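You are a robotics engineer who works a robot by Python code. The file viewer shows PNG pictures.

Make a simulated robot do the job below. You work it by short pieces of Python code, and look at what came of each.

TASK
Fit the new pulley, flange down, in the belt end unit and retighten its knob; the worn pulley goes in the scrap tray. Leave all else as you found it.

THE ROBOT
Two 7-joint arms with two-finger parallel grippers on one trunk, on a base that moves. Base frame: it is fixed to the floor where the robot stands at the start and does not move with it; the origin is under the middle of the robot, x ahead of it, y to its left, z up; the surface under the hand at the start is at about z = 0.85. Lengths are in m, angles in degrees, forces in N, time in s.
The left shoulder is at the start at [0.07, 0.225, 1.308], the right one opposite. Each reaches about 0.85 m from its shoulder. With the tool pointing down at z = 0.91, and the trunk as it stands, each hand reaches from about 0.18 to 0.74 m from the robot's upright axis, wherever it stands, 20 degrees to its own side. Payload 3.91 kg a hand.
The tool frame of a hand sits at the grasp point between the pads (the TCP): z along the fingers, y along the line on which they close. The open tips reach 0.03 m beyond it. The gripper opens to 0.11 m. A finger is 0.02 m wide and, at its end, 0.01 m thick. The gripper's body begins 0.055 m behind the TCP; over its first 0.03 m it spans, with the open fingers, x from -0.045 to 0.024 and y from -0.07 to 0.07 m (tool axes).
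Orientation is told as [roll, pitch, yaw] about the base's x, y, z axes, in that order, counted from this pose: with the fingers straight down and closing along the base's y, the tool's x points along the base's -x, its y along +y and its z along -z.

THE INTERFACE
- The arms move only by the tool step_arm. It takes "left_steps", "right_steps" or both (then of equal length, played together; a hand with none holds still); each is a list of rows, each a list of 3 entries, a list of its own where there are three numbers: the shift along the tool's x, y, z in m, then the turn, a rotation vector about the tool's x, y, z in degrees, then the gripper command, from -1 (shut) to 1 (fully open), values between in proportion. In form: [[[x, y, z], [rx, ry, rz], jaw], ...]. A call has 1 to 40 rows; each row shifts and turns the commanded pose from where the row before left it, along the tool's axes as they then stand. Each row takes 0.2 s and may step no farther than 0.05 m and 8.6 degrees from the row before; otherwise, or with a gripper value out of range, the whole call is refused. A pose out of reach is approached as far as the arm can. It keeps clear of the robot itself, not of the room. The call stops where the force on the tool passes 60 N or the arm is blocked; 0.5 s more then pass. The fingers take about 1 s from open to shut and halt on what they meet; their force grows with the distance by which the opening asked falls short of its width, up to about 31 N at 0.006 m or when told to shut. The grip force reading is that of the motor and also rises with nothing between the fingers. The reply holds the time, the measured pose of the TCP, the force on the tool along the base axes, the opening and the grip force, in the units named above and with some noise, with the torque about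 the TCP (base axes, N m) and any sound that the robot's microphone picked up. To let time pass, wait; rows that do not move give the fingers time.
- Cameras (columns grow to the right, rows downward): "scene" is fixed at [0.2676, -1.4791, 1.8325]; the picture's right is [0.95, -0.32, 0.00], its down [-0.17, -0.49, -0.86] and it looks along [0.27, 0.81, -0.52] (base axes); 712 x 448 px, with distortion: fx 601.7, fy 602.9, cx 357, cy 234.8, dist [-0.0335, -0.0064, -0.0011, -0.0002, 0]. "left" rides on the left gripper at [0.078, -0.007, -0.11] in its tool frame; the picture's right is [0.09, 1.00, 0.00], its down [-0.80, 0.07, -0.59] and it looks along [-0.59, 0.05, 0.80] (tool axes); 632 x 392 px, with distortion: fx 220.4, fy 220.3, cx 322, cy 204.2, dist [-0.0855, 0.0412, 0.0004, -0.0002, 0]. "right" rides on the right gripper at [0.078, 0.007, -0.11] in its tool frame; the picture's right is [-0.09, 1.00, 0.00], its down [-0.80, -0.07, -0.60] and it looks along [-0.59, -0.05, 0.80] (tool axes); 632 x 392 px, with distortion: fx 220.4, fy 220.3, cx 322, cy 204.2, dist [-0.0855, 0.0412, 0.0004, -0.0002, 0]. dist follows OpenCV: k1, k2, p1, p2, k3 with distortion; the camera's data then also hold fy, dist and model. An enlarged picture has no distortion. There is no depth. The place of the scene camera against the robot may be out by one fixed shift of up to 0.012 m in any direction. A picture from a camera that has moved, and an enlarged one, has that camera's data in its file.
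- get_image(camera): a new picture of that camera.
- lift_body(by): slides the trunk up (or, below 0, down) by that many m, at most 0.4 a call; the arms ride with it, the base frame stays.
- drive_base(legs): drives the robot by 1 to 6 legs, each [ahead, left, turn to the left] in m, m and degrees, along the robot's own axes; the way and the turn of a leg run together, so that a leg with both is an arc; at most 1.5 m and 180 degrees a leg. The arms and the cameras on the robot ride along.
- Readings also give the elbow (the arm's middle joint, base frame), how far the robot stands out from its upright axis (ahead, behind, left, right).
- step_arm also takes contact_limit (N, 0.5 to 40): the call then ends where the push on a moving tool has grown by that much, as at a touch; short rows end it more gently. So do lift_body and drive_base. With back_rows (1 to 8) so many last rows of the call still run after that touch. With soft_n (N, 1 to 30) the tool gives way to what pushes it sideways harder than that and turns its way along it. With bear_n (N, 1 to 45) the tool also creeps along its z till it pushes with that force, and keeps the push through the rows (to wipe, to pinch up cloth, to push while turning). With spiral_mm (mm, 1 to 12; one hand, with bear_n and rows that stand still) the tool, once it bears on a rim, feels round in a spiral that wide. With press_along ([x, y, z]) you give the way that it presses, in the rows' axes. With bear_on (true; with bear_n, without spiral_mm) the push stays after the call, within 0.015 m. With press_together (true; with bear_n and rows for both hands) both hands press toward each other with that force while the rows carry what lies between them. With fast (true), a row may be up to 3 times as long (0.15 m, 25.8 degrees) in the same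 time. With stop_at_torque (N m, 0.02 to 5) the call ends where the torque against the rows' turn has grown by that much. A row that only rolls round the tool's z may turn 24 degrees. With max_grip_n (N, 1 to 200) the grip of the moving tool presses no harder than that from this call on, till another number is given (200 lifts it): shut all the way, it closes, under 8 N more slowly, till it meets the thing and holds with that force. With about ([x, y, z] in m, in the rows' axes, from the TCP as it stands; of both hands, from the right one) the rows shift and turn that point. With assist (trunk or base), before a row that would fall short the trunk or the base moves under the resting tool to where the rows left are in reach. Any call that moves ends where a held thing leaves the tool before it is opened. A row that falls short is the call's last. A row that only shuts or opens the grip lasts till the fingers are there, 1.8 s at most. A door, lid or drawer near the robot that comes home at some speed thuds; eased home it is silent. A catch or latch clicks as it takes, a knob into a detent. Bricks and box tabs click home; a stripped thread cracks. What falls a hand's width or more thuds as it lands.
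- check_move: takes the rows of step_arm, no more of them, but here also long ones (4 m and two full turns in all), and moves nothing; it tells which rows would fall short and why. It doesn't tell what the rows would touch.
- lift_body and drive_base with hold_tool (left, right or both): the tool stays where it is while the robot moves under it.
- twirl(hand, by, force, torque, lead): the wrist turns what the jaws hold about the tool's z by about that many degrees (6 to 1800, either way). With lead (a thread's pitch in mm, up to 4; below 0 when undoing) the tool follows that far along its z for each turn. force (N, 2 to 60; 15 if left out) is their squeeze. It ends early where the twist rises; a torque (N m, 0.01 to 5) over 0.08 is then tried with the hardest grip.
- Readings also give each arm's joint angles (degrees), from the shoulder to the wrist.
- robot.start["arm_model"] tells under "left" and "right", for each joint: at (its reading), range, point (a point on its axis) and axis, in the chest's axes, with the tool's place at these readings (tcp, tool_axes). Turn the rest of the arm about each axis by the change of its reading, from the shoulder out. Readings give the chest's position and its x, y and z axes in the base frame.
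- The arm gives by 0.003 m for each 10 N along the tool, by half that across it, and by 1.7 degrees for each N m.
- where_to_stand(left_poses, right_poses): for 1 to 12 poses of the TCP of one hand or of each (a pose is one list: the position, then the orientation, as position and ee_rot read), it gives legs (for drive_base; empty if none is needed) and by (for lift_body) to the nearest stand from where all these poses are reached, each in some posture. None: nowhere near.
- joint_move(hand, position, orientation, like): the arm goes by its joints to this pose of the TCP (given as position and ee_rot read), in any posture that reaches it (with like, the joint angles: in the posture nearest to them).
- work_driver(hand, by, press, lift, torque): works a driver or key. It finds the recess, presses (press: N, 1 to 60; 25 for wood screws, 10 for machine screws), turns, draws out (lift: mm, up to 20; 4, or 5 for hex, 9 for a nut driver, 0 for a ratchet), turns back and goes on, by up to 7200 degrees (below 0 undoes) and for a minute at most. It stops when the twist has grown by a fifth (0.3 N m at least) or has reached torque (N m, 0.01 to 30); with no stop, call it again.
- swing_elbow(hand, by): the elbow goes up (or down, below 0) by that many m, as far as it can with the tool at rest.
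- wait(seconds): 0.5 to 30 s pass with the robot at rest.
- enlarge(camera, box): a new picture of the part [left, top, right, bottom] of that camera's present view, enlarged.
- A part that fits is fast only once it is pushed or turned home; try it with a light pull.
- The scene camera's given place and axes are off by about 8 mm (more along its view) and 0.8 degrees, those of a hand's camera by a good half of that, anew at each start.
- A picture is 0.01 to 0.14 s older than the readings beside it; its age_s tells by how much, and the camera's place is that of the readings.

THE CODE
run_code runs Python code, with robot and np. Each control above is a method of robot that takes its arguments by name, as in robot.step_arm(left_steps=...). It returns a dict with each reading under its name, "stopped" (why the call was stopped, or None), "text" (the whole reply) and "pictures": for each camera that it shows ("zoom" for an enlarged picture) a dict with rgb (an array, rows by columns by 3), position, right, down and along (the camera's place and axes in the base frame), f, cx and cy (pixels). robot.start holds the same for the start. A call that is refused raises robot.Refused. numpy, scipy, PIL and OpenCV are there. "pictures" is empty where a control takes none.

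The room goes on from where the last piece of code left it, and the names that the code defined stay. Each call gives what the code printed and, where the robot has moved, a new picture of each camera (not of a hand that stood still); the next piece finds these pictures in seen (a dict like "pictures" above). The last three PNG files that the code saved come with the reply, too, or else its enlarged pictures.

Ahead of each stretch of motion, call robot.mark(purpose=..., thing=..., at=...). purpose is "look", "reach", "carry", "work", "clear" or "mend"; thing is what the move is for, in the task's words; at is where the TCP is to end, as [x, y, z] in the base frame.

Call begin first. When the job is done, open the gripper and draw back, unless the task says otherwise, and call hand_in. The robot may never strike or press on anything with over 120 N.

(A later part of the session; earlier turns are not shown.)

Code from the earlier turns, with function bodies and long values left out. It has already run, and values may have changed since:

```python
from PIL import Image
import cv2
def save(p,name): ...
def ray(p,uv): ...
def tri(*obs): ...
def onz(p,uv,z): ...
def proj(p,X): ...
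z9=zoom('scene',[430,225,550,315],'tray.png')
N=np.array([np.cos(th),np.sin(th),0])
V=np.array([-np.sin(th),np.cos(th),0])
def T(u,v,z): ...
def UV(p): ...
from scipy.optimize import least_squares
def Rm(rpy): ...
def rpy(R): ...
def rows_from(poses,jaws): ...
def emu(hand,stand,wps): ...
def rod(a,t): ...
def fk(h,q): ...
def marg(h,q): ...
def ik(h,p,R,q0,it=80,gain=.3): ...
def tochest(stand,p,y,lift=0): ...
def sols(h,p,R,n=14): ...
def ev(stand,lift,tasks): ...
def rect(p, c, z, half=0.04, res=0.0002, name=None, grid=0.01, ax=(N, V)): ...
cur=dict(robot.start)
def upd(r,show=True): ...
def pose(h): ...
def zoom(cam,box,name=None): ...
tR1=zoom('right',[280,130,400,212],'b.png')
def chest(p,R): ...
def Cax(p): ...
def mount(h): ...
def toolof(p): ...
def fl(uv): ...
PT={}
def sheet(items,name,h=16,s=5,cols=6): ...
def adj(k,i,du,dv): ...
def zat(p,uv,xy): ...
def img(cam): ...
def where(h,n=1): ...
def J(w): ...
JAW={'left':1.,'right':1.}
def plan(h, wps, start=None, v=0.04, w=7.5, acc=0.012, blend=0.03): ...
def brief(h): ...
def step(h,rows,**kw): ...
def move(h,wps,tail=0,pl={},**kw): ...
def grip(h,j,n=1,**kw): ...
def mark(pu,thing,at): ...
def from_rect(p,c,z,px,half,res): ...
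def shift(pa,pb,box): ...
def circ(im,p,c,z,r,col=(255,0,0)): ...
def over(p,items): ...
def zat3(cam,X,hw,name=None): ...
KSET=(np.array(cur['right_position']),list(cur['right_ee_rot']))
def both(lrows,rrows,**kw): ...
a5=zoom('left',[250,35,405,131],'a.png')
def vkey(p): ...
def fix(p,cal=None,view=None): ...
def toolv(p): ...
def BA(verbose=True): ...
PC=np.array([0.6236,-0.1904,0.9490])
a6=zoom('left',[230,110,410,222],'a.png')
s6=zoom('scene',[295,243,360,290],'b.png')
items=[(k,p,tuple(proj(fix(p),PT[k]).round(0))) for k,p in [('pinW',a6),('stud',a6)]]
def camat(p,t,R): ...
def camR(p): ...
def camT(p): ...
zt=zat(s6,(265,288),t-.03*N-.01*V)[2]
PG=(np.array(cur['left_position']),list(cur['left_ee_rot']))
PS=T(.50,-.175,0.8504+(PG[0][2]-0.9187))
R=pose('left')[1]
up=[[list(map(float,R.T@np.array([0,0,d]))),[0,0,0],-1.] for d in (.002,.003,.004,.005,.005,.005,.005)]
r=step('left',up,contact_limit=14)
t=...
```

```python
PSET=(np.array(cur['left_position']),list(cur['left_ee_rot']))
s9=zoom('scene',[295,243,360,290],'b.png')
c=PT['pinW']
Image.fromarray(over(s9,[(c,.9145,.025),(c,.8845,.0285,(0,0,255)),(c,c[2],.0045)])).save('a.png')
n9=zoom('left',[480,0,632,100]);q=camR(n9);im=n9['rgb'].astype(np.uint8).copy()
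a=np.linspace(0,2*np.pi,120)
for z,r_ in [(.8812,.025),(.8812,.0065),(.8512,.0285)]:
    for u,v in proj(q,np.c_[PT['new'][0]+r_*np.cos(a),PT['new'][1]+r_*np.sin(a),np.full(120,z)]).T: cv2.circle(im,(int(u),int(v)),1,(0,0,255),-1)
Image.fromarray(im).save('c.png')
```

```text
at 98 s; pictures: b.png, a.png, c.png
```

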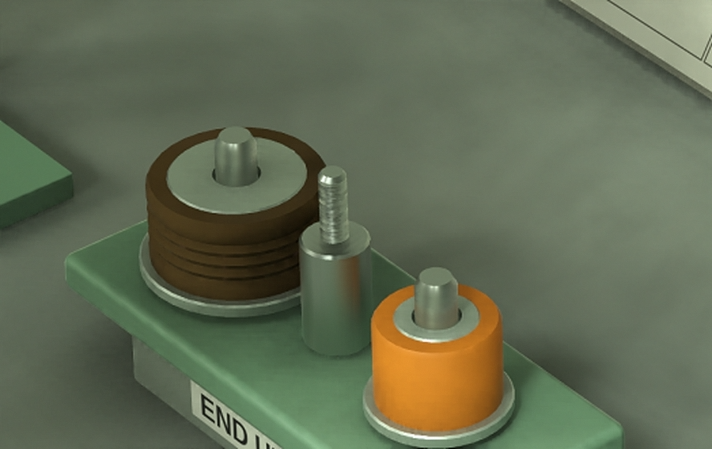

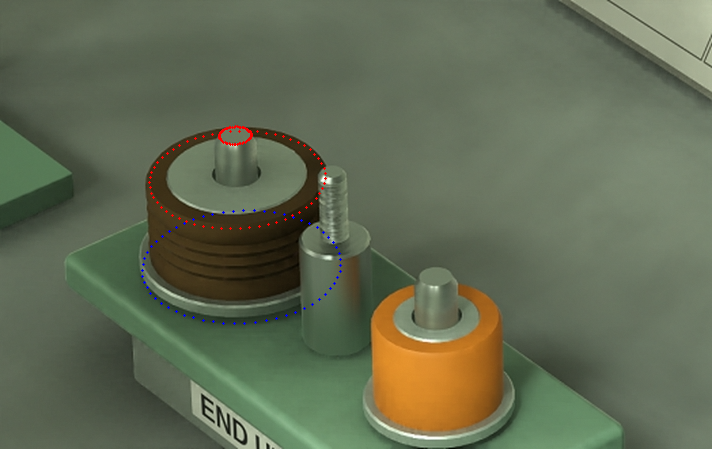

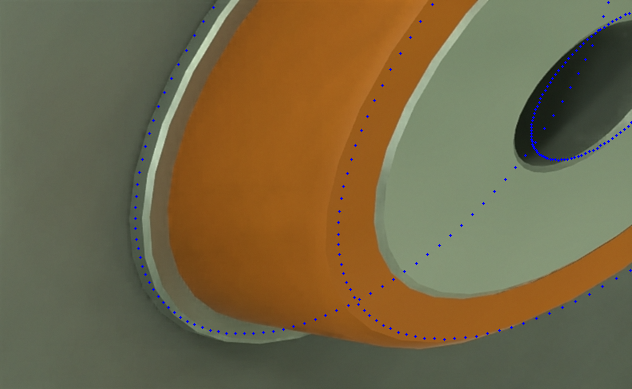

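```python
mark('clear','top plate (set aside on the table)',PSET[0])
grip('left',J(.068))
NP=np.r_[PT['new'][:2]+[-.0005,-.0005],0.889];WP=np.r_[PT['pinW'][:2],0.9245]
lrows,_=plan('left',[(PSET[0]+[0,0,.06],None,J(.072)),(NP+[0,0,.06],[0,0,-69],None)],v=.03,acc=.01,blend=.02)
rrows,_=plan('right',[(WP+[0,0,.07],[0,0,-60],J(.072))])
mark('reach','worn pulley',WP)
both(lrows,rrows)
nL10=zat3('left',PT['new'],70,'a.png');wR10=zat3('right',PT['pinW']-[0,0,.012],80,'b.png')
```

```text
left t 99.2 p [0.5306, 0.0184, 0.8822] r [-0.2, 0.1, -69.1] F [0.0, -1.0, 0.1] T [-0.03, 0.02, 0.05] w 0.0678 0.1 q [89.6, 47.6, -124.2, 117.6, -58.9, -15.5, 55.5] stop None
   ["left joints allow a turn about the tool's z of: [230.0, -120.0]"]
11 every row is in reach
left t 102.5 p [0.6061, 0.1529, 0.9472] r [0.3, -0.3, -69.2] F [0.1, -0.7, 0.1] T [-0.02, -0.02, 0.02] w 0.0718 0.0 q [99.6, 49.1, -121.2, 96.5, -65.1, 3.5, 36.3] stop None
right t 102.5 p [0.6082, -0.1478, 0.9936] r [0.0, -0.3, -60.0] F [0.5, 0.3, 0.3] T [0.0, 0.02, 0.01] w 0.0706 0.0 q [100.7, 8.6, -109.0, 114.1, -70.2, 2.7, -74.7] stop None
at 103 s; pictures: scene, right, left, a.png, b.png
```

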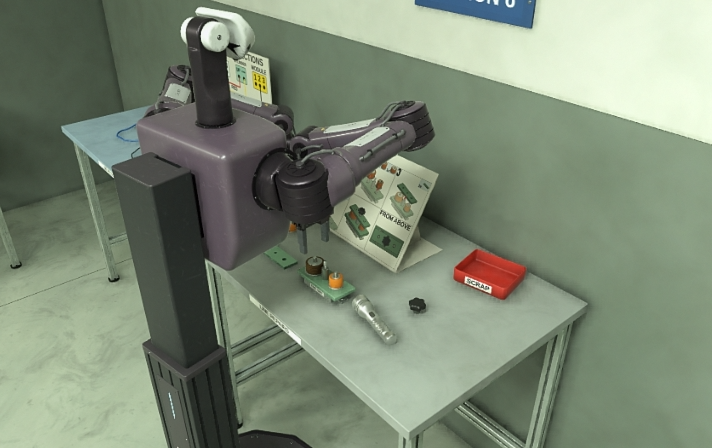

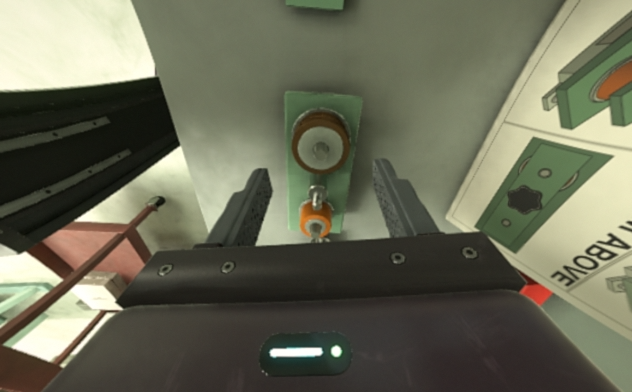

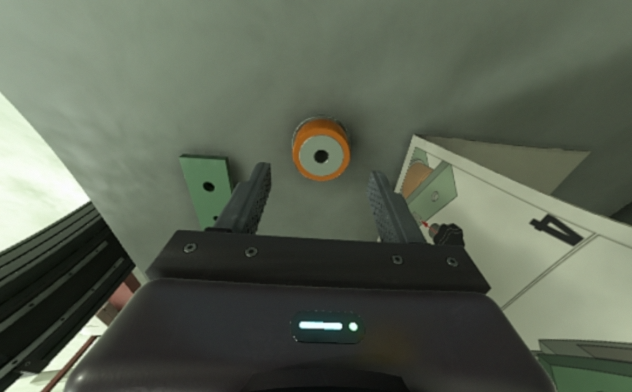

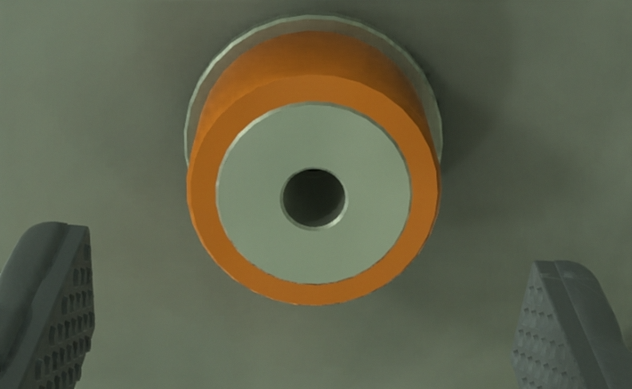

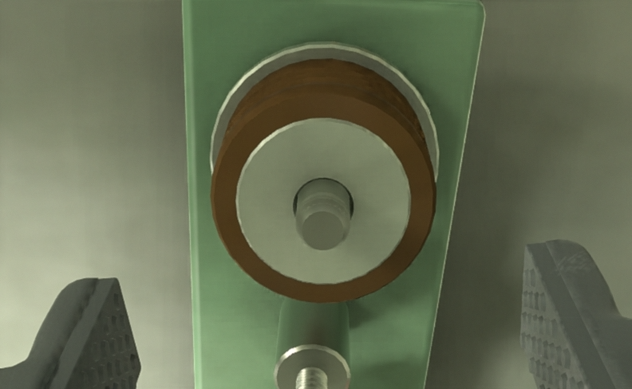

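```python
def fitcirc(p,uvs,z):
    P=np.array([onz(p,uv,z)[:2] for uv in uvs]);A=np.c_[2*P,np.ones(len(P))];s=np.linalg.lstsq(A,(P**2).sum(1),rcond=None)[0];return s[:2],np.sqrt(s[2]+s[:2]@s[:2])
for q in (camR(nL10),fix(nL10)): print(onz(q,(314,199),.8808),fitcirc(q,[(217,195),(411,197),(314,102),(313,285)],.8808),fitcirc(q,[(187,190),(439,195),(315,74),(313,305)],.8808))
for q in (camR(wR10),fix(wR10)): print(onz(q,(323,230),.9294),fitcirc(q,[(236,204),(411,203),(323,118),(324,284)],.9165))
cn=(onz(camR(nL10),(314,199),.8808)+onz(fix(nL10),(314,199),.8808))/2
NP=np.r_[cn[:2],0.889];print(NP)
assert np.linalg.norm(NP[:2]-PT['new'][:2])<.003
def best(h,p):
    a,b=pose(h);c,d=toolof(p);return (a+c)/2,b
lrows,_=plan('left',[(NP,[0,0,-69],J(.066))],v=.025,acc=.008,start=best('left',nL10))
rrows,_=plan('right',[(WP,[0,0,-60],J(.066))],v=.025,acc=.008,start=best('right',wR10))
mark('reach','worn pulley (right hand) and new pulley (left hand)',WP)
both(lrows,rrows+[[[0,0,0],[0,0,0],rrows[-1][2]]])
nL11=zoom('left',[230,125,410,237],'a.png');wR11=zoom('right',[230,125,410,237],'b.png');s11=zoom('scene',[295,243,360,290],'c.png')
```

```text
[0.6072 0.1536 0.8808] (array([0.6072, 0.1536]), np.float64(0.019448878237374692)) (array([0.6069, 0.1537]), np.float64(0.024848536661358032))
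[0.6054 0.1547 0.8808] (array([0.6054, 0.1547]), np.float64(0.01971700838019483)) (array([0.6052, 0.1548]), np.float64(0.025190663479739868))
[ 0.608  -0.1483  0.9294] (array([ 0.608 , -0.1482]), np.float64(0.019829074090432264))
[ 0.609  -0.1487  0.9294] (array([ 0.6089, -0.1487]), np.float64(0.019906643048070112))
[0.6063 0.1541 0.889 ]
7 every row is in reach
left t 104.3 p [0.606, 0.1525, 0.8879] r [0.1, -0.1, -69.0] F [-0.4, 0.7, 0.7] T [0.0, 0.0, 0.0] w 0.0669 0.1 q [91.6, 45.8, -122.2, 90.7, -58.7, 0.6, 34.6] stop None
right t 104.3 p [0.6063, -0.1469, 0.9241] r [0.4, 0.0, -60.1] F [-0.7, 0.3, -1.2] T [0.0, 0.0, 0.01] w 0.0668 0.1 q [93.2, 6.2, -116.1, 108.7, -64.5, -5.6, -78.1] stop None
at 104 s; pictures: scene, right, left, a.png, b.png, c.png
```

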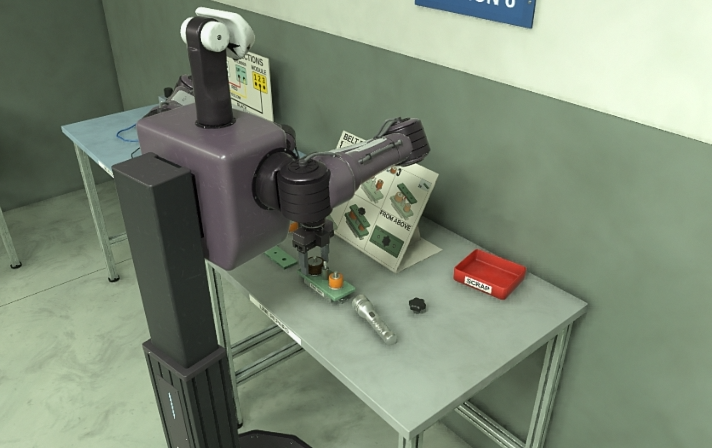

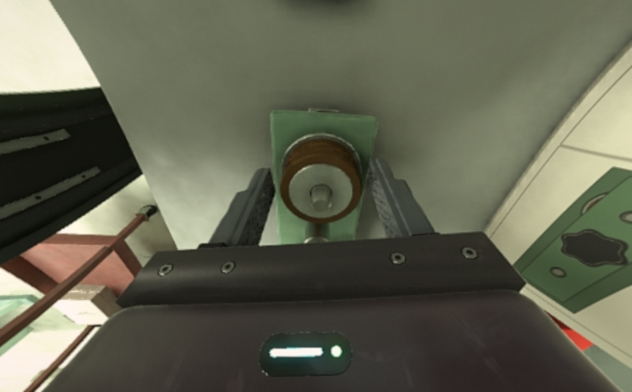

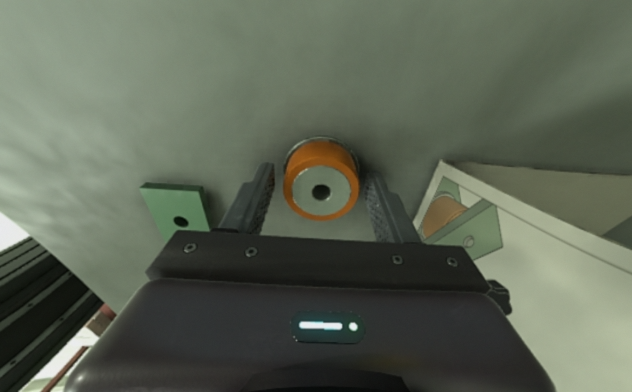

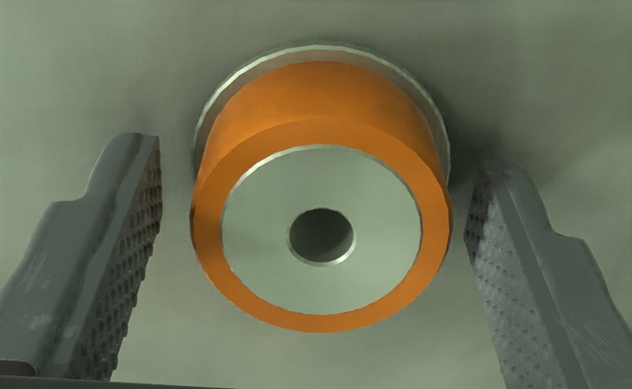

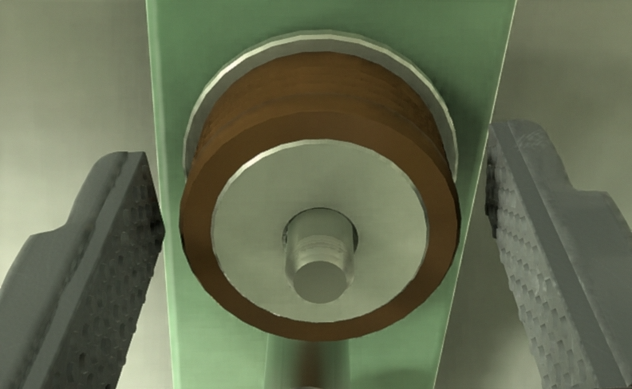

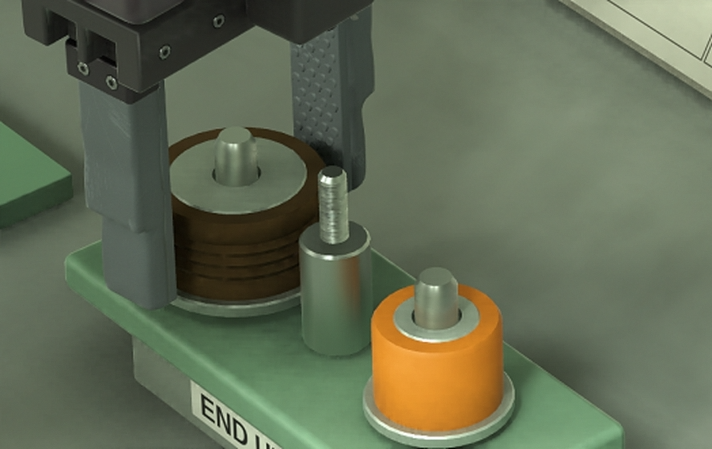

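```python
z0=[[[0,0,0],[0,0,0],-1.]]
both(z0,z0)
NG=(np.array(cur['left_position']),list(cur['left_ee_rot']));WG=(np.array(cur['right_position']),list(cur['right_ee_rot']))
nL12=zoom('left',[230,125,410,237],'a.png');wR12=zoom('right',[230,125,410,237],'b.png')
tr=[]
for a,b in [((174,213),(484,73)),((432,320),(101,112)),((540,210),(150,357)),((285,118),(478,330))]:
    X,e=tri((fix(z9),a),(fix(tR1),b));tr.append(X);print(UV(X),e)
TC=np.mean(tr,0);print(UV(TC))
TP=T(UV(TC)[0]-.010,UV(TC)[1]-.003,0.8504+.003+(WG[0][2]-.8865));print(TP)
for yaw in (-80,-100,-115):
    rows,poses=plan('right',[(WG[0]+[0,0,.085],None,None),(np.r_[TP[:2],.985],[0,0,yaw],None),(TP-[0,0,.004],None,None)],v=.04,acc=.008,blend=.02)
    print(yaw,len(rows),robot.check_move(right_steps=rows)['text'])
    q=np.array(cur['right_joint angles'])
    for p,R in poses: q,e=ik('right',*chest(p,R),q,it=15,gain=.05)
    print(q.round(0),e)
```

```text
1 every row is in reach
left t 105.6 p [0.6062, 0.1529, 0.888] r [-0.3, -0.2, -68.6] F [-0.6, -0.4, 0.2] T [-0.01, -0.06, -0.02] w 0.0505 31.1 q [91.5, 45.5, -122.0, 90.2, -59.1, 1.0, 34.9] stop None
right t 105.6 p [0.6057, -0.1484, 0.9253] r [0.0, 0.2, -60.2] F [1.0, 1.4, 1.7] T [0.04, 0.0, -0.04] w 0.0508 31.1 q [93.1, 6.4, -116.0, 108.7, -64.4, -5.4, -78.3] stop None
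[ 0.8081 -0.5971  0.8893] [0.0001, 0.0001]
[ 0.8384 -0.7512  0.888 ] [0.0003, 0.0003]
[ 0.9631 -0.7264  0.8894] [0.0008, 0.0008]
[ 0.935  -0.5694  0.8858] [0.0, 0.0]
[ 0.8862 -0.661   0.8881]
[ 1.0565 -0.3041  0.8922]
-80 22 every row is in reach
[  81.   17. -135.   24.  -57.   37. -137.] 1.1384069752448706e-09
-100 22 every row is in reach
[  80.   16. -133.   22.  -59.   37. -119.] 5.1917027772193e-09
-115 22 every row is in reach
[  80.   16. -132.   21.  -60.   37. -105.] 9.631929221368996e-09
at 106 s; pictures: scene, right, left, a.png, b.png
```

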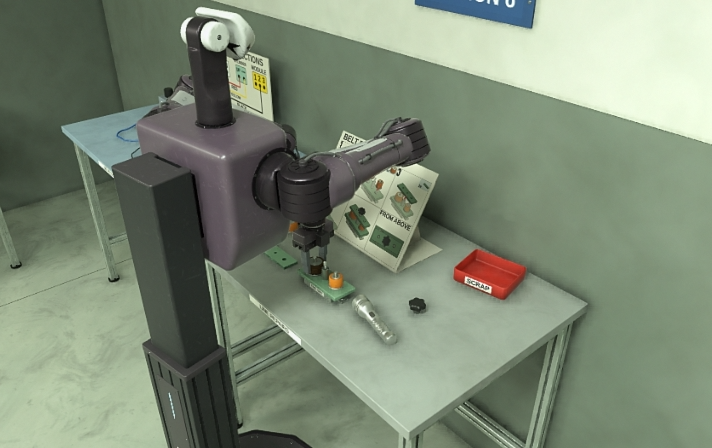

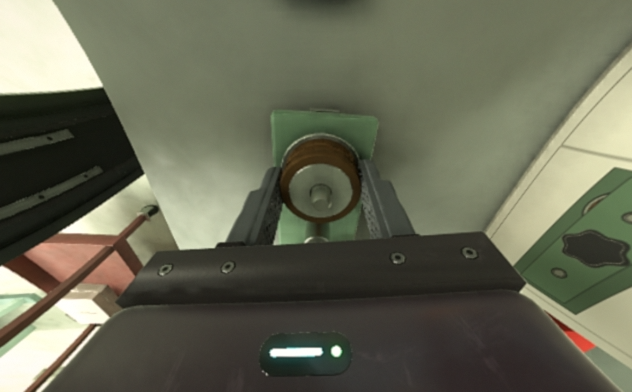

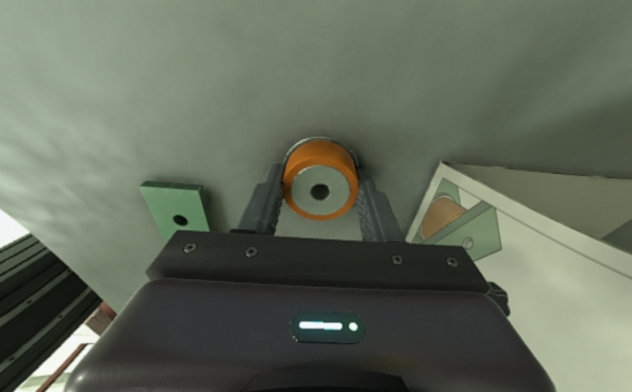

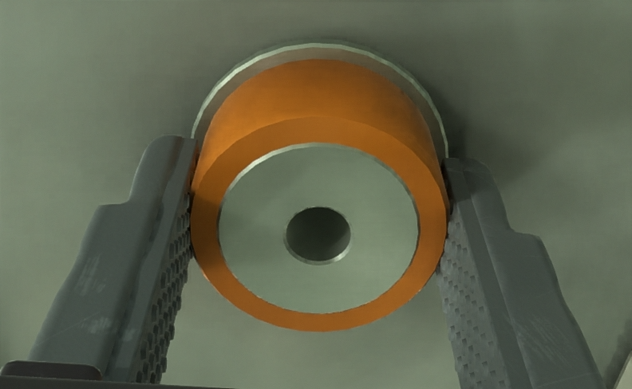

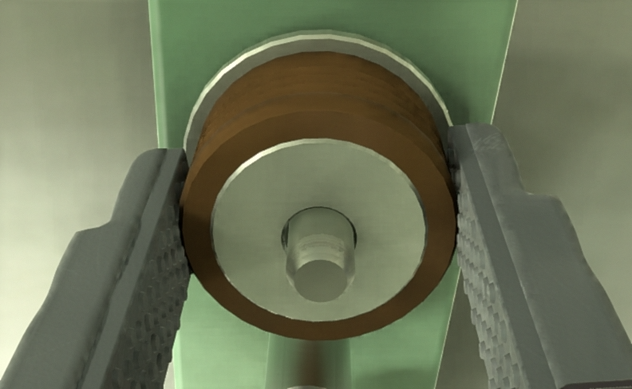

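```python
def vert(h,ds,j):
    R=pose(h)[1];return [[list(map(float,R.T@np.array([0,0,d]))),[0,0,0],j] for d in ds]
mark('carry','worn pulley to the scrap tray',TP)
ds=[.002,.004]+[.005]*10
r=both(vert('left',ds,-1.),vert('right',ds,-1.),contact_limit=15)
wR13=zoom('right',[230,125,410,237],'b.png');nL13=zoom('left',[230,125,410,237],'a.png');s13=zoom('scene',[290,228,365,292],'c.png')
```

```text
12 every row is in reach
left t 108.5 p [0.6061, 0.1543, 0.9463] r [-0.3, -0.2, -68.5] F [-0.4, 0.4, -1.1] T [0.0, -0.03, 0.02] w 0.0505 30.9 q [98.9, 48.5, -120.8, 95.8, -65.6, 3.5, 36.8] stop None
right t 108.5 p [0.6055, -0.1475, 0.9792] r [-0.1, 0.1, -60.2] F [0.3, -0.2, -1.0] T [-0.02, -0.01, 0.0] w 0.0508 30.9 q [98.9, 8.6, -110.0, 113.6, -69.3, 0.5, -75.2] stop None
at 109 s; pictures: scene, right, left, b.png, a.png, c.png
```

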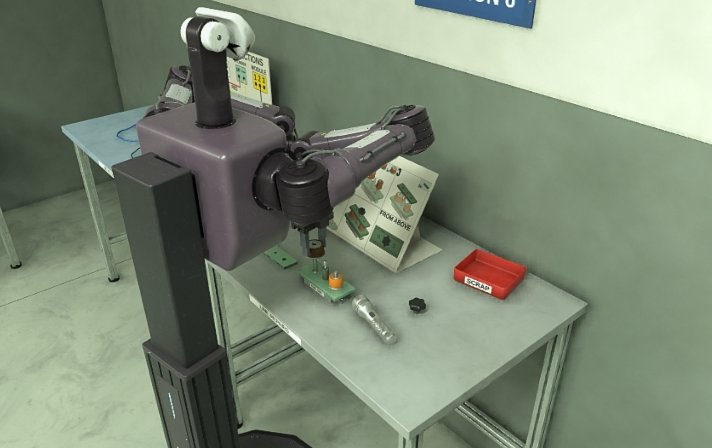

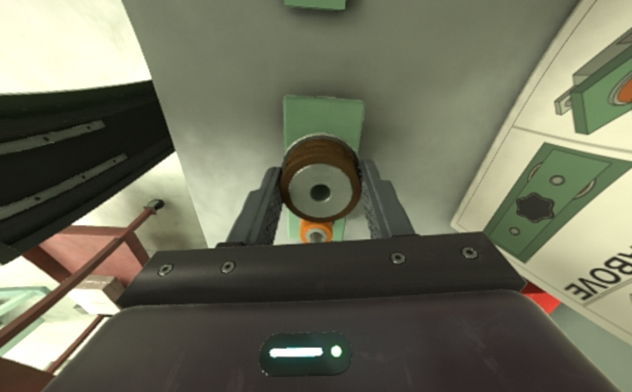

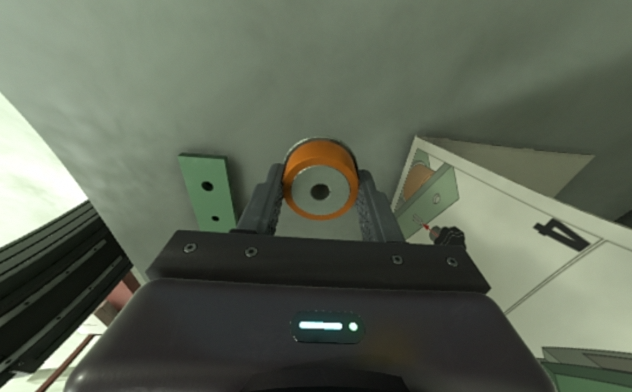

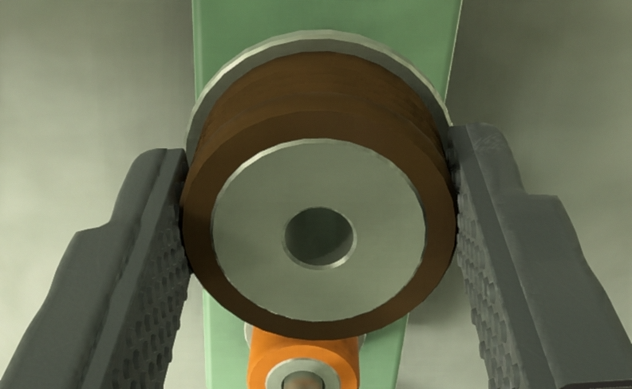

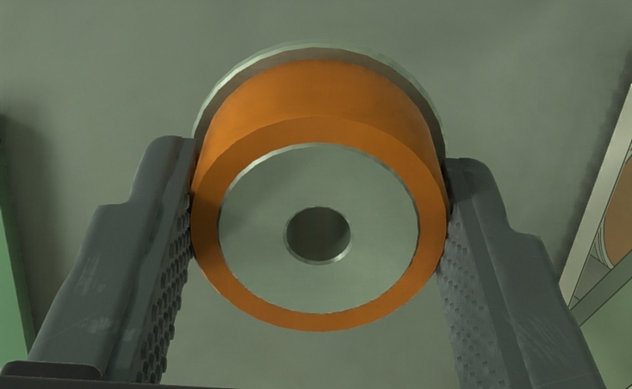

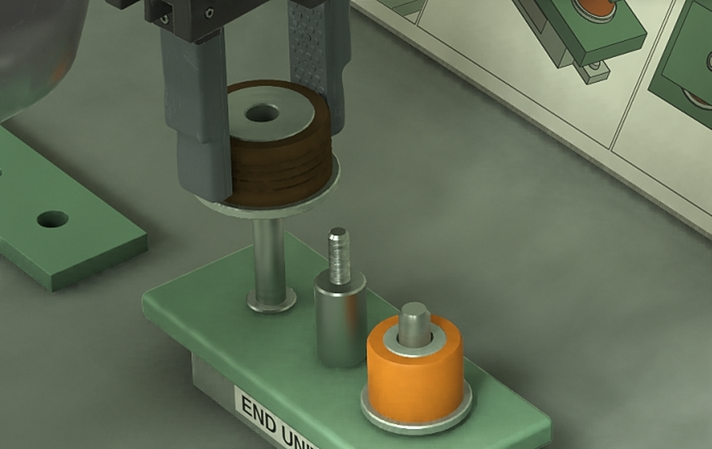

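```python
p=pose('right')[0]
rrows,rp=plan('right',[(p+[0,0,.035],None,None),(T(.64,-.62,1.0),[0,0,-80],None),(np.r_[TP[:2],.975],[0,0,-105],None),(TP+[0,0,.009],None,None)],v=.04,acc=.008,blend=.025)
p=pose('left')[0]
lrows,lp=plan('left',[(T(.56,-.15,.995),[0,0,-69],None),(np.r_[PT['pinW'][:2],.995],None,None),(np.r_[PT['pinW'][:2],.978],None,None)],v=.03,acc=.006,blend=.015)
lrows=[[[0,0,0],[0,0,0],-1.]]*5+lrows;lp=[lp[0]]*5+lp
print(min(np.linalg.norm(a[0]-b[0]) for a,b in zip(lp,rp)))
r=both(lrows,rrows)
t14=zat3('scene',TP,55,'a.png');s14=zoom('scene',[290,228,365,292],'c.png')
```

```text
0.30358855380267546
21 every row is in reach
left t 114.0 p [0.6053, -0.1483, 0.9754] r [0.3, 0.2, -69.5] F [-0.5, 0.6, -1.5] T [-0.04, -0.03, 0.02] w 0.0505 30.7 q [98.1, 14.3, -110.7, 117.9, -70.1, -2.1, 91.3] stop None
right t 114.0 p [1.0565, -0.3029, 0.9024] r [-0.1, 0.3, -105.1] F [-0.9, 0.4, -0.5] T [-0.01, 0.02, 0.04] w 0.0508 31.1 q [85.5, 21.7, -130.1, 33.2, -59.8, 31.1, -112.1] stop None
at 114 s; pictures: scene, right, left, a.png, c.png
```

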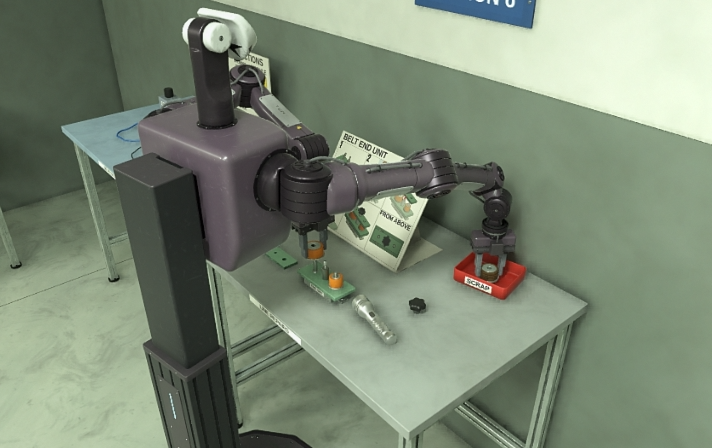

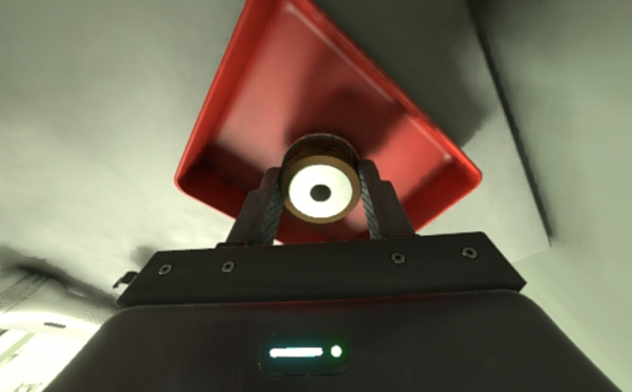

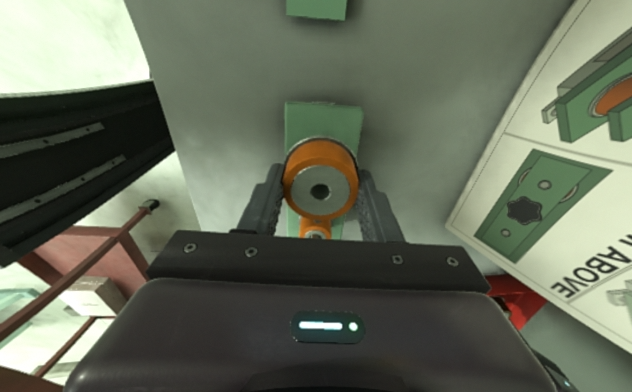

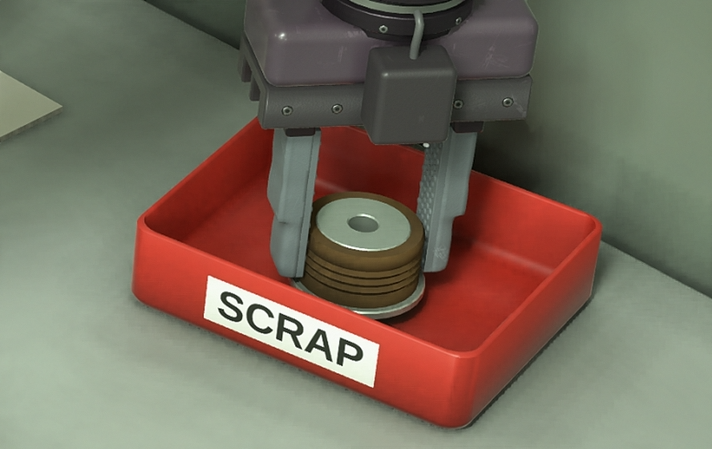

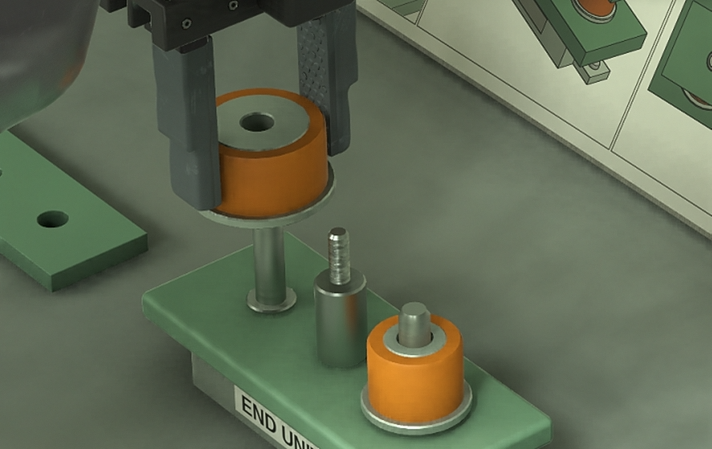

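```python
r=step('right',[[[0,0,.0025],[0,0,0],-1.]]*7,contact_limit=3)
assert r['stopped'] and cur['right_position'][2]<.897
mark('clear','worn pulley in the scrap tray',KSET[0]+[0,0,.06])
grip('right',J(.068))
p=pose('right')[0]
rows,_=plan('right',[(p+[0,0,.085],None,None),(KSET[0]+[0,0,.085],[0,0,-40],J(.062)),(KSET[0]+[0,0,.05],None,None)],v=.035,acc=.008,blend=.02)
t=robot.check_move(right_steps=rows)['text'];print(t);assert 'every' in t
step('right',rows);brief('left')
t15=zat3('scene',TP,55,'a.png');s15=zoom('scene',[290,228,365,292],'c.png');nL15=zoom('left',[200,92,440,242],'b.png')
```

```text
right t 115.7 p [1.0576, -0.3035, 0.8929] r [0.0, 0.2, -105.0] F [0.8, 1.0, -0.8] T [0.01, 0.01, -0.03] w 0.0508 30.5 q [84.0, 20.6, -130.8, 31.1, -58.7, 32.0, -112.0] stop stopped in row 6 (right hand): the force on the tool changed by as much as was asked; the commanded pose now lies on the row's line, as far along as the tool got
   ["right joints allow a turn about the tool's z of: [300.0, -70.0]", "stopped in row 6 (right hand): the force on the tool changed by as much as was asked; the commanded pose now lies on the row's line, as far along as the tool got"]
right t 116.5 p [1.0575, -0.3038, 0.8934] r [-0.1, 0.2, -105.0] F [0.3, 0.6, 0.4] T [0.01, -0.02, 0.02] w 0.0675 0.1 q [84.1, 20.5, -130.9, 31.0, -58.8, 32.2, -112.0] stop None
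   ["right joints allow a turn about the tool's z of: [300.0, -70.0]"]
every row is in reach
right t 120.8 p [0.8171, -0.3645, 0.9369] r [-0.1, -0.2, -39.9] F [0.1, -1.2, 0.1] T [-0.01, -0.01, 0.04] w 0.0614 0.1 q [102.8, 59.8, -126.7, 114.8, -64.1, -4.8, -147.1] stop None
   ["right joints allow a turn about the tool's z of: [320.0, -30.0]"]
left t 120.8 p [0.6053, -0.1481, 0.9753] r [0.3, 0.2, -69.5] F [0.1, 0.0, -1.1] T [0.01, 0.0, 0.01] w 0.0505 31.3 q [98.1, 14.4, -110.7, 117.7, -70.1, -2.0, 91.0] stop None
at 121 s; pictures: scene, right, a.png, c.png, b.png
```

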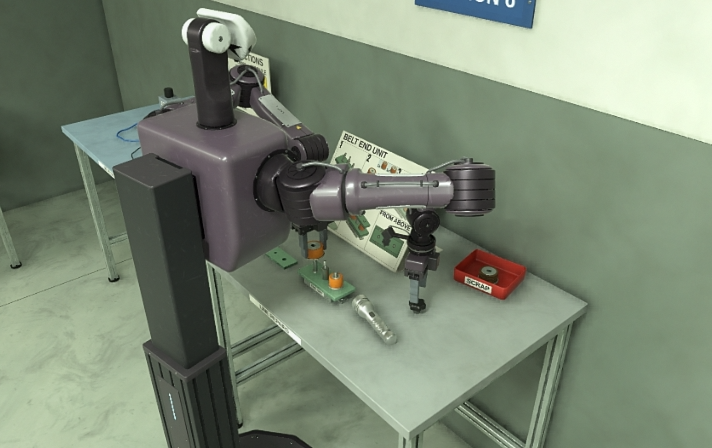

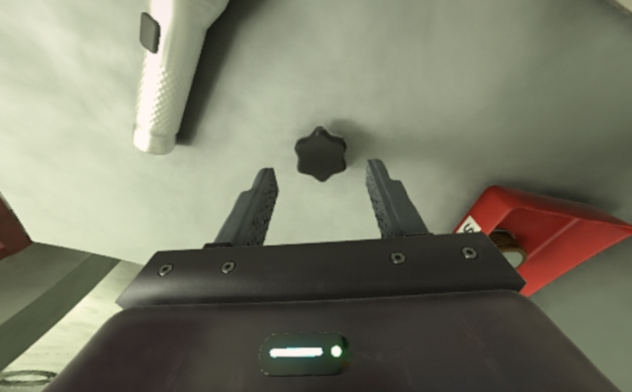

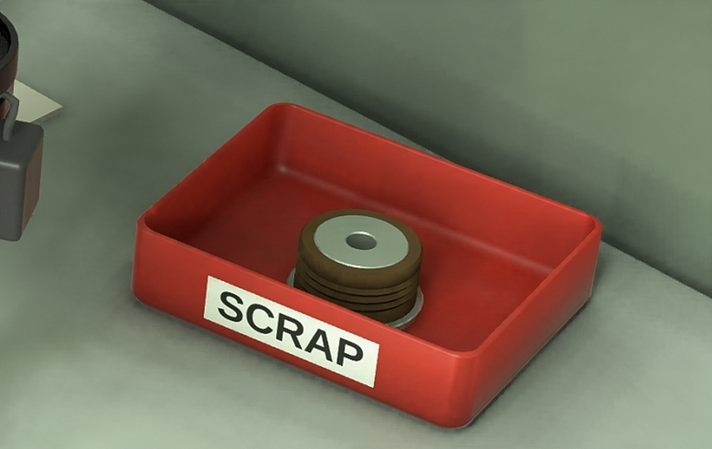

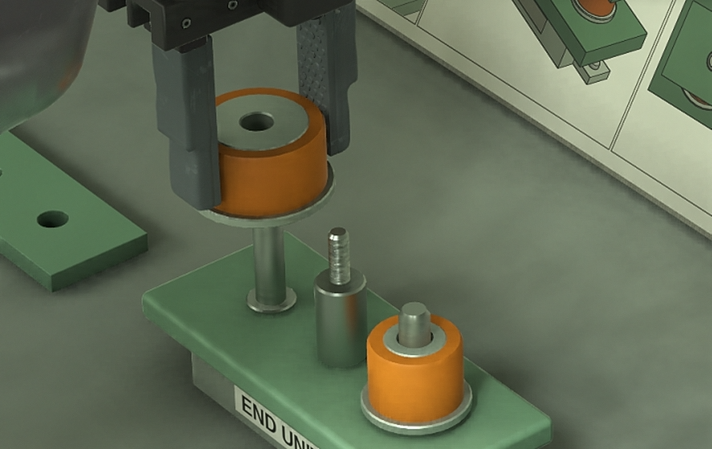

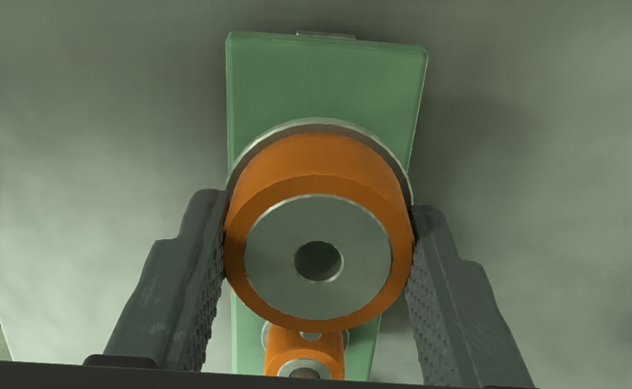

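```python
q=camT(nL13)
for zt in (.0065,.0075,.0085): print(zt,onz(q,(318,235.5),zt),fitcirc(q,[(190,225),(447,228),(320,116),(316,331)],zt))
t,R=pose('left');print(t,toolof(nL15)[0],rpy(toolof(nL15)[1]))
ht=onz(q,(318,235.5),.0072);print('by reading',t+R@ht,t+R@(ht+[0,0,.03]))
print('scene',onz(fix(s15),(256,122),t[2]-.0072),tri((fix(s15),(256,122)),(camR(nL15),(318.5,261))))
print('pin',PT['pinW'],'pinO proj',proj(camR(nL15),PT['pinO']),proj(fix(nL15),PT['pinO']))
# base-plate corners as the left camera saw them before
bc=[onz(fix(a5),uv,.8835) for uv in [(164,37),(477,71)]];print(bc,[proj(camR(nL15),b) for b in bc],[proj(fix(nL15),b) for b in bc])
e15=zoom('left',[270,85,380,153]);f15=zoom('left',[280,205,350,249]);h15=zat3('scene',t-[0,0,.02],28)
sheet([('a',a5,(164,37)),('b',a5,(477,71)),('a',e15,proj(camR(e15),bc[0])),('b',e15,proj(camR(e15),bc[1])),('o',f15,proj(camR(f15),PT['pinO']))],'a.png',h=50,s=2,cols=5)
c=t+R@ht;cb=t+R@(ht+[0,0,.03])
Image.fromarray(over(h15,[(c,c[2],.0067),(c,c[2],.0197),(cb,cb[2],.029),(PT['pinW'],.92,.006,(0,0,255))])).save('b.png')
```

```text
0.0065 [ 0.0023 -0.0003  0.0065] (array([ 0.0026, -0.0002]), np.float64(0.02431528641461431))
0.0075 [ 0.0017 -0.0002  0.0075] (array([ 0.002 , -0.0001]), np.float64(0.02451761950561856))
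0.0085 [ 0.001  -0.0002  0.0085] (array([ 0.0013, -0.0001]), np.float64(0.024719952596622796))
[ 0.6053 -0.1481  0.9753] [ 0.606  -0.148   0.9748] [  0.2438   0.129  -69.5142]
by reading [ 0.6044 -0.1464  0.9681] [ 0.6045 -0.1462  0.9381]
scene [ 0.6042 -0.1483  0.9681] (array([ 0.6047, -0.1465,  0.967 ]), [0.0001, 0.0001])
pin [ 0.6072 -0.1475  0.9294] pinO proj [305.1642 400.3518] [303.6675 400.7454]
[array([ 0.5613, -0.1246,  0.8835]), array([ 0.6261, -0.0992,  0.8835])] [array([229.2411,  34.9014]), array([429.3072,  50.0259])] [array([227.2121,  34.3528]), array([428.0075,  49.5315])]
at 121 s; pictures: a.png, b.png
```

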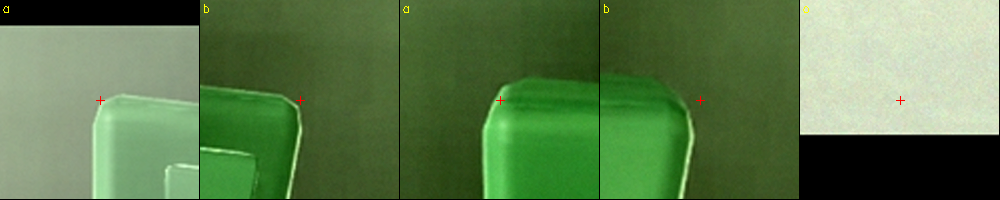

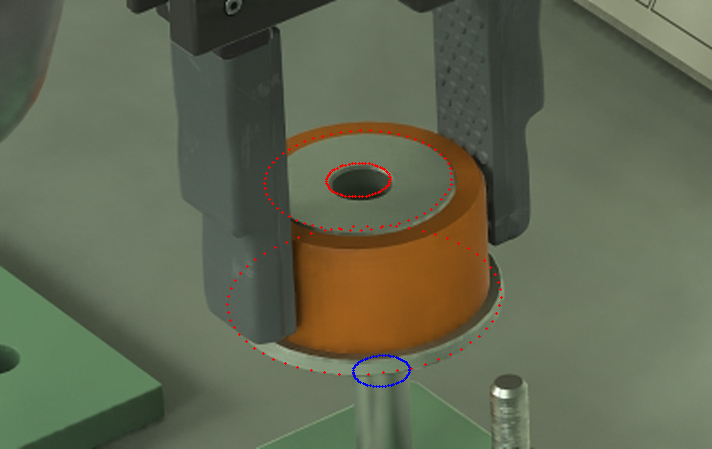

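```python
NT=np.array([0.6053+.0026,-0.1481-.0007,0.8865+.0376])
mark('carry','new pulley onto its pin, flange down',NT)
move('left',[(np.r_[NT[:2],.9695],[0,-.15,-69.3],None)],tail=1,pl=dict(v=.004,acc=.004))
h16=zat3('scene',np.array([.6053,-.1481,.9553]),28);nL16=zoom('left',[200,92,440,242],'a.png')
t,R=pose('left');print(toolof(nL16)[0],t-NT)
c=PT['pinW']
Image.fromarray(over(h16,[(c,t[2]-.0083,.0067),(c,t[2]-.0083,.0197),(c,t[2]-.0374,.029),(PT['pinW'],.915,.006,(0,0,255))])).save('b.png')
```

```text
left t 121.6 p [0.607, -0.1488, 0.9687] r [-0.2, -0.1, -69.5] F [0.0, -0.3, -1.7] T [-0.01, 0.01, 0.0] w 0.0505 30.7 q [97.4, 14.2, -111.1, 116.7, -69.4, -2.1, 90.1] stop None
   ["left joints allow a turn about the tool's z of: [280.0, -80.0]"]
[ 0.6073 -0.1485  0.9696] [-0.0009  0.      0.0446]
at 122 s; pictures: scene, left, a.png, b.png
```

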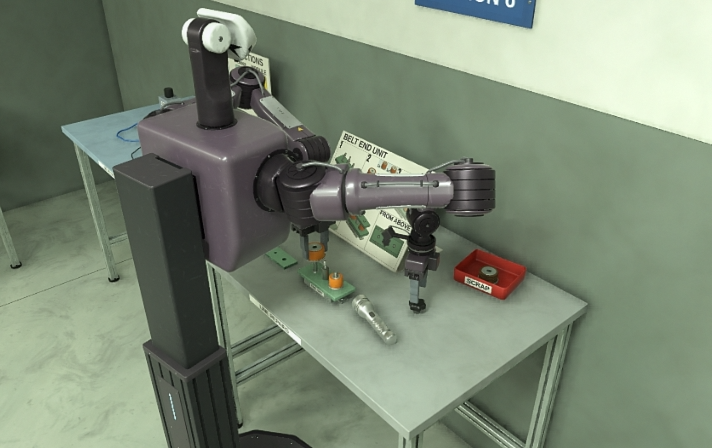

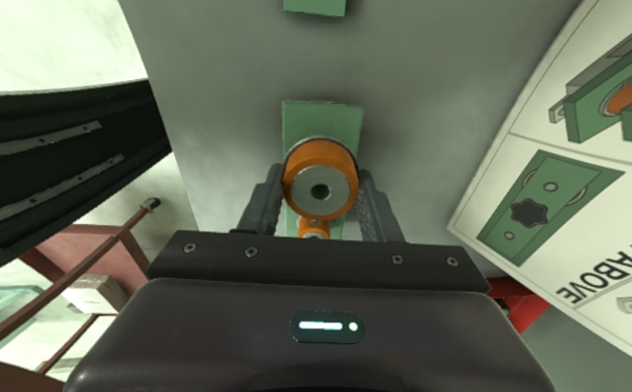

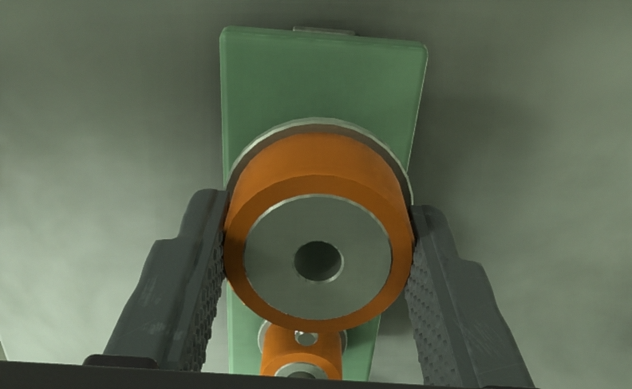

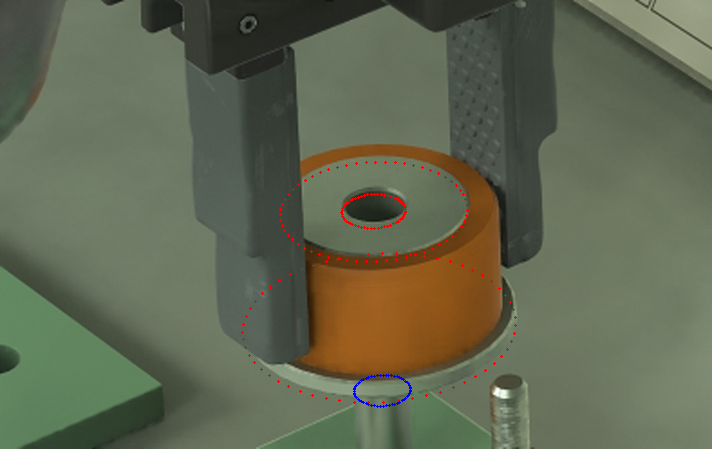

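```python
f16=zoom('left',[280,200,350,244]);sheet([('stud',f16,proj(camR(f16),PT['stud'])),('hole',h16,(374.5,205))],'a.png',h=50,s=4,cols=2)
t,R=pose('left')
def rs(x):
    hole=onz(camT(nL13),(318,235.5),x[3])
    return np.r_[proj(camat(nL16,x[:3],R),PT['stud'])-(306.3,338.3),proj(fix(h16),x[:3]+R@hole)-(374.5,205),(x[:3]-(t+toolof(nL16)[0])/2)/.0006,(x[3]-.0078)/.0007]
s=least_squares(rs,np.r_[t,.008],x_scale=1e-3);hole=onz(camT(nL13),(318,235.5),s.x[3]);print(s.x,s.fun.round(1));print(s.x[:3]+R@(hole+[0,0,.03])-PT['pinW'])
```

```text
[ 0.6082 -0.1491  0.9698  0.0078] [ 0.8  1.   0.1 -0.   1.7 -0.7  1.1  0. ]
[ 0.0002 -0.0004  0.0026]
at 122 s; pictures: a.png
```

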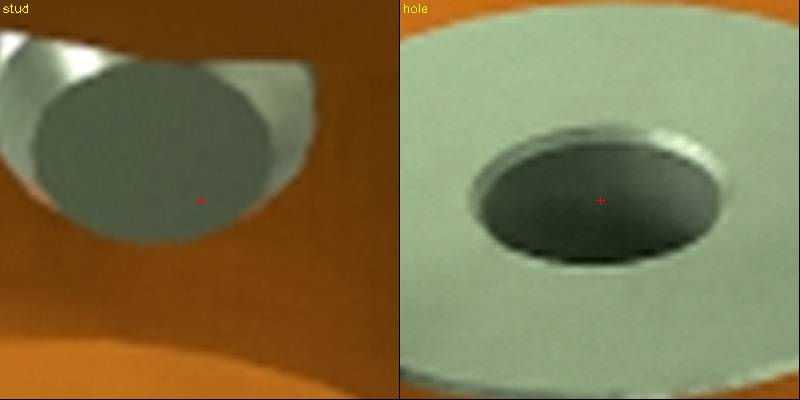

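```python
r=step('left',vert('left',[-.002]*3+[-.005]*7+[-.002]*5,-1.),contact_limit=8)
s17=zoom('scene',[295,243,360,290],'b.png');nL17=zoom('left',[230,125,410,237],'a.png')
```

```text
left t 125.0 p [0.6084, -0.1488, 0.925] r [-0.2, -0.1, -69.4] F [-2.0, -0.4, -2.2] T [0.02, 0.02, 0.04] w 0.0505 31.1 q [92.0, 12.6, -115.3, 112.2, -66.0, -7.3, 86.9] stop stopped in row 15 (left hand): the force on the tool changed by as much as was asked; the commanded pose now lies on the row's line, as far along as the tool got
   ["left joints allow a turn about the tool's z of: [280.0, -90.0]", "stopped in row 15 (left hand): the force on the tool changed by as much as was asked; the commanded pose now lies on the row's line, as far along as the tool got"]
at 125 s; pictures: scene, left, b.png, a.png
```

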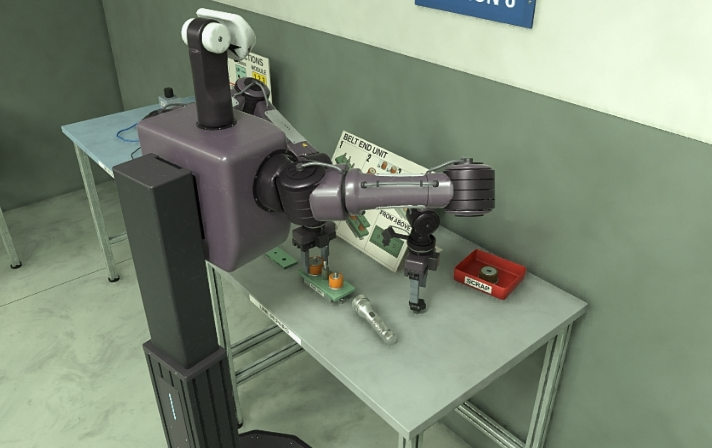

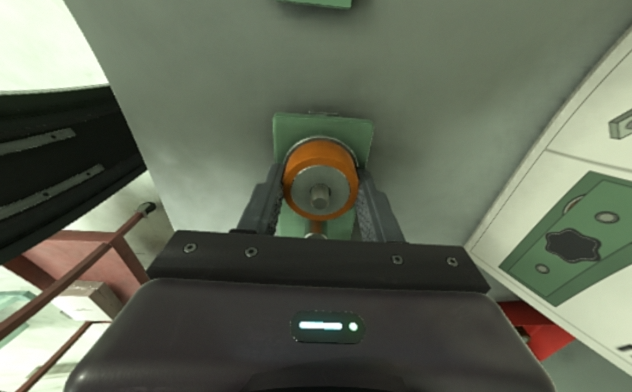

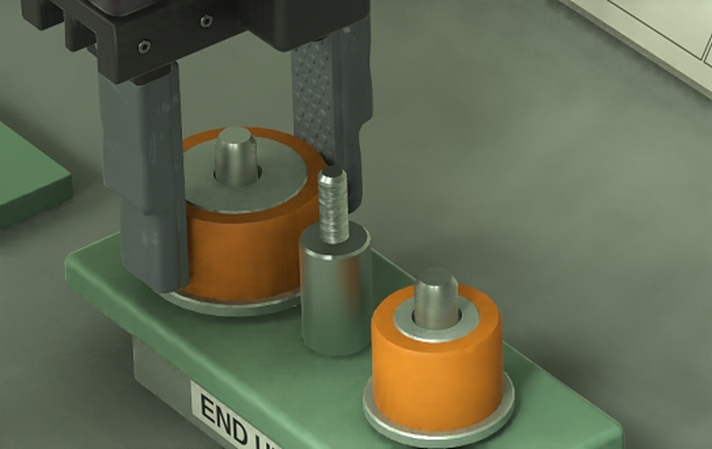

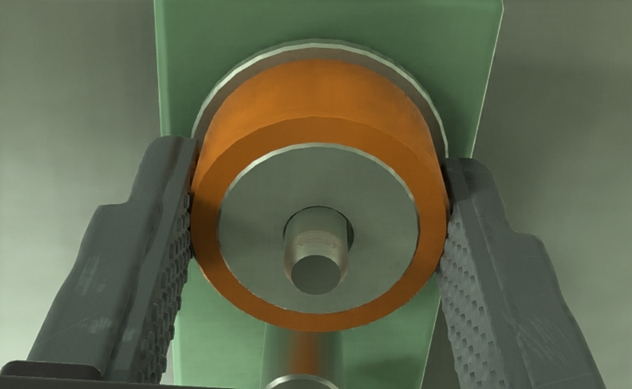

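```python
mark('clear','new pulley on its pin',pose('left')[0]+[0,0,.05])
grip('left',J(.068))
p=pose('left')[0]
mark('reach','top plate (left hand) and knob (right hand)',PSET[0])
PP=np.array([0.5307,0.0186,0.8820]);KP=np.array([0.8167,-0.3646,0.8877])
lrows,_=plan('left',[(p+[0,0,.055],None,None),(np.r_[PP[:2],.955],[0,0,-69.1],J(.064)),(PP+[0,0,.004],None,None)],v=.03,acc=.007,blend=.018,start=best('left',nL17))
rrows,_=plan('right',[(KP,[0,.2,-39.8],None)],v=.015,acc=.005)
rrows=[[[0,0,0],[0,0,0],JAW['right']]]*(len(lrows)-len(rrows))+rrows
both(lrows,rrows)
a18=zoom('left',[230,110,410,222],'a.png');g18=zoom('right',[250,140,390,230],'b.png');s18=zoom('scene',[295,243,360,290],'c.png')
print(toolof(a18)[0],toolof(g18)[0])
```

```text
left t 126.0 p [0.6089, -0.1488, 0.9245] r [-0.2, -0.1, -69.4] F [0.1, 0.5, -0.5] T [0.0, 0.0, 0.01] w 0.0683 0.1 q [91.9, 12.6, -115.3, 112.1, -66.0, -7.3, 86.9] stop None
   ["left joints allow a turn about the tool's z of: [280.0, -90.0]"]
15 every row is in reach
left t 129.8 p [0.5309, 0.0191, 0.8846] r [0.1, -0.2, -69.0] F [-0.2, -1.1, 0.6] T [-0.01, 0.0, 0.01] w 0.0653 0.1 q [90.0, 48.3, -123.7, 118.2, -59.2, -15.5, 55.5] stop None
right t 129.8 p [0.815, -0.3636, 0.8877] r [0.2, 0.0, -39.9] F [-0.2, 0.4, -1.0] T [0.01, 0.02, -0.01] w 0.0614 0.0 q [93.0, 58.1, -124.7, 109.6, -58.5, -9.0, -150.5] stop None
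[0.5305 0.0196 0.8858] [ 0.8165 -0.3644  0.8888]
at 130 s; pictures: scene, right, left, a.png, b.png, c.png
```

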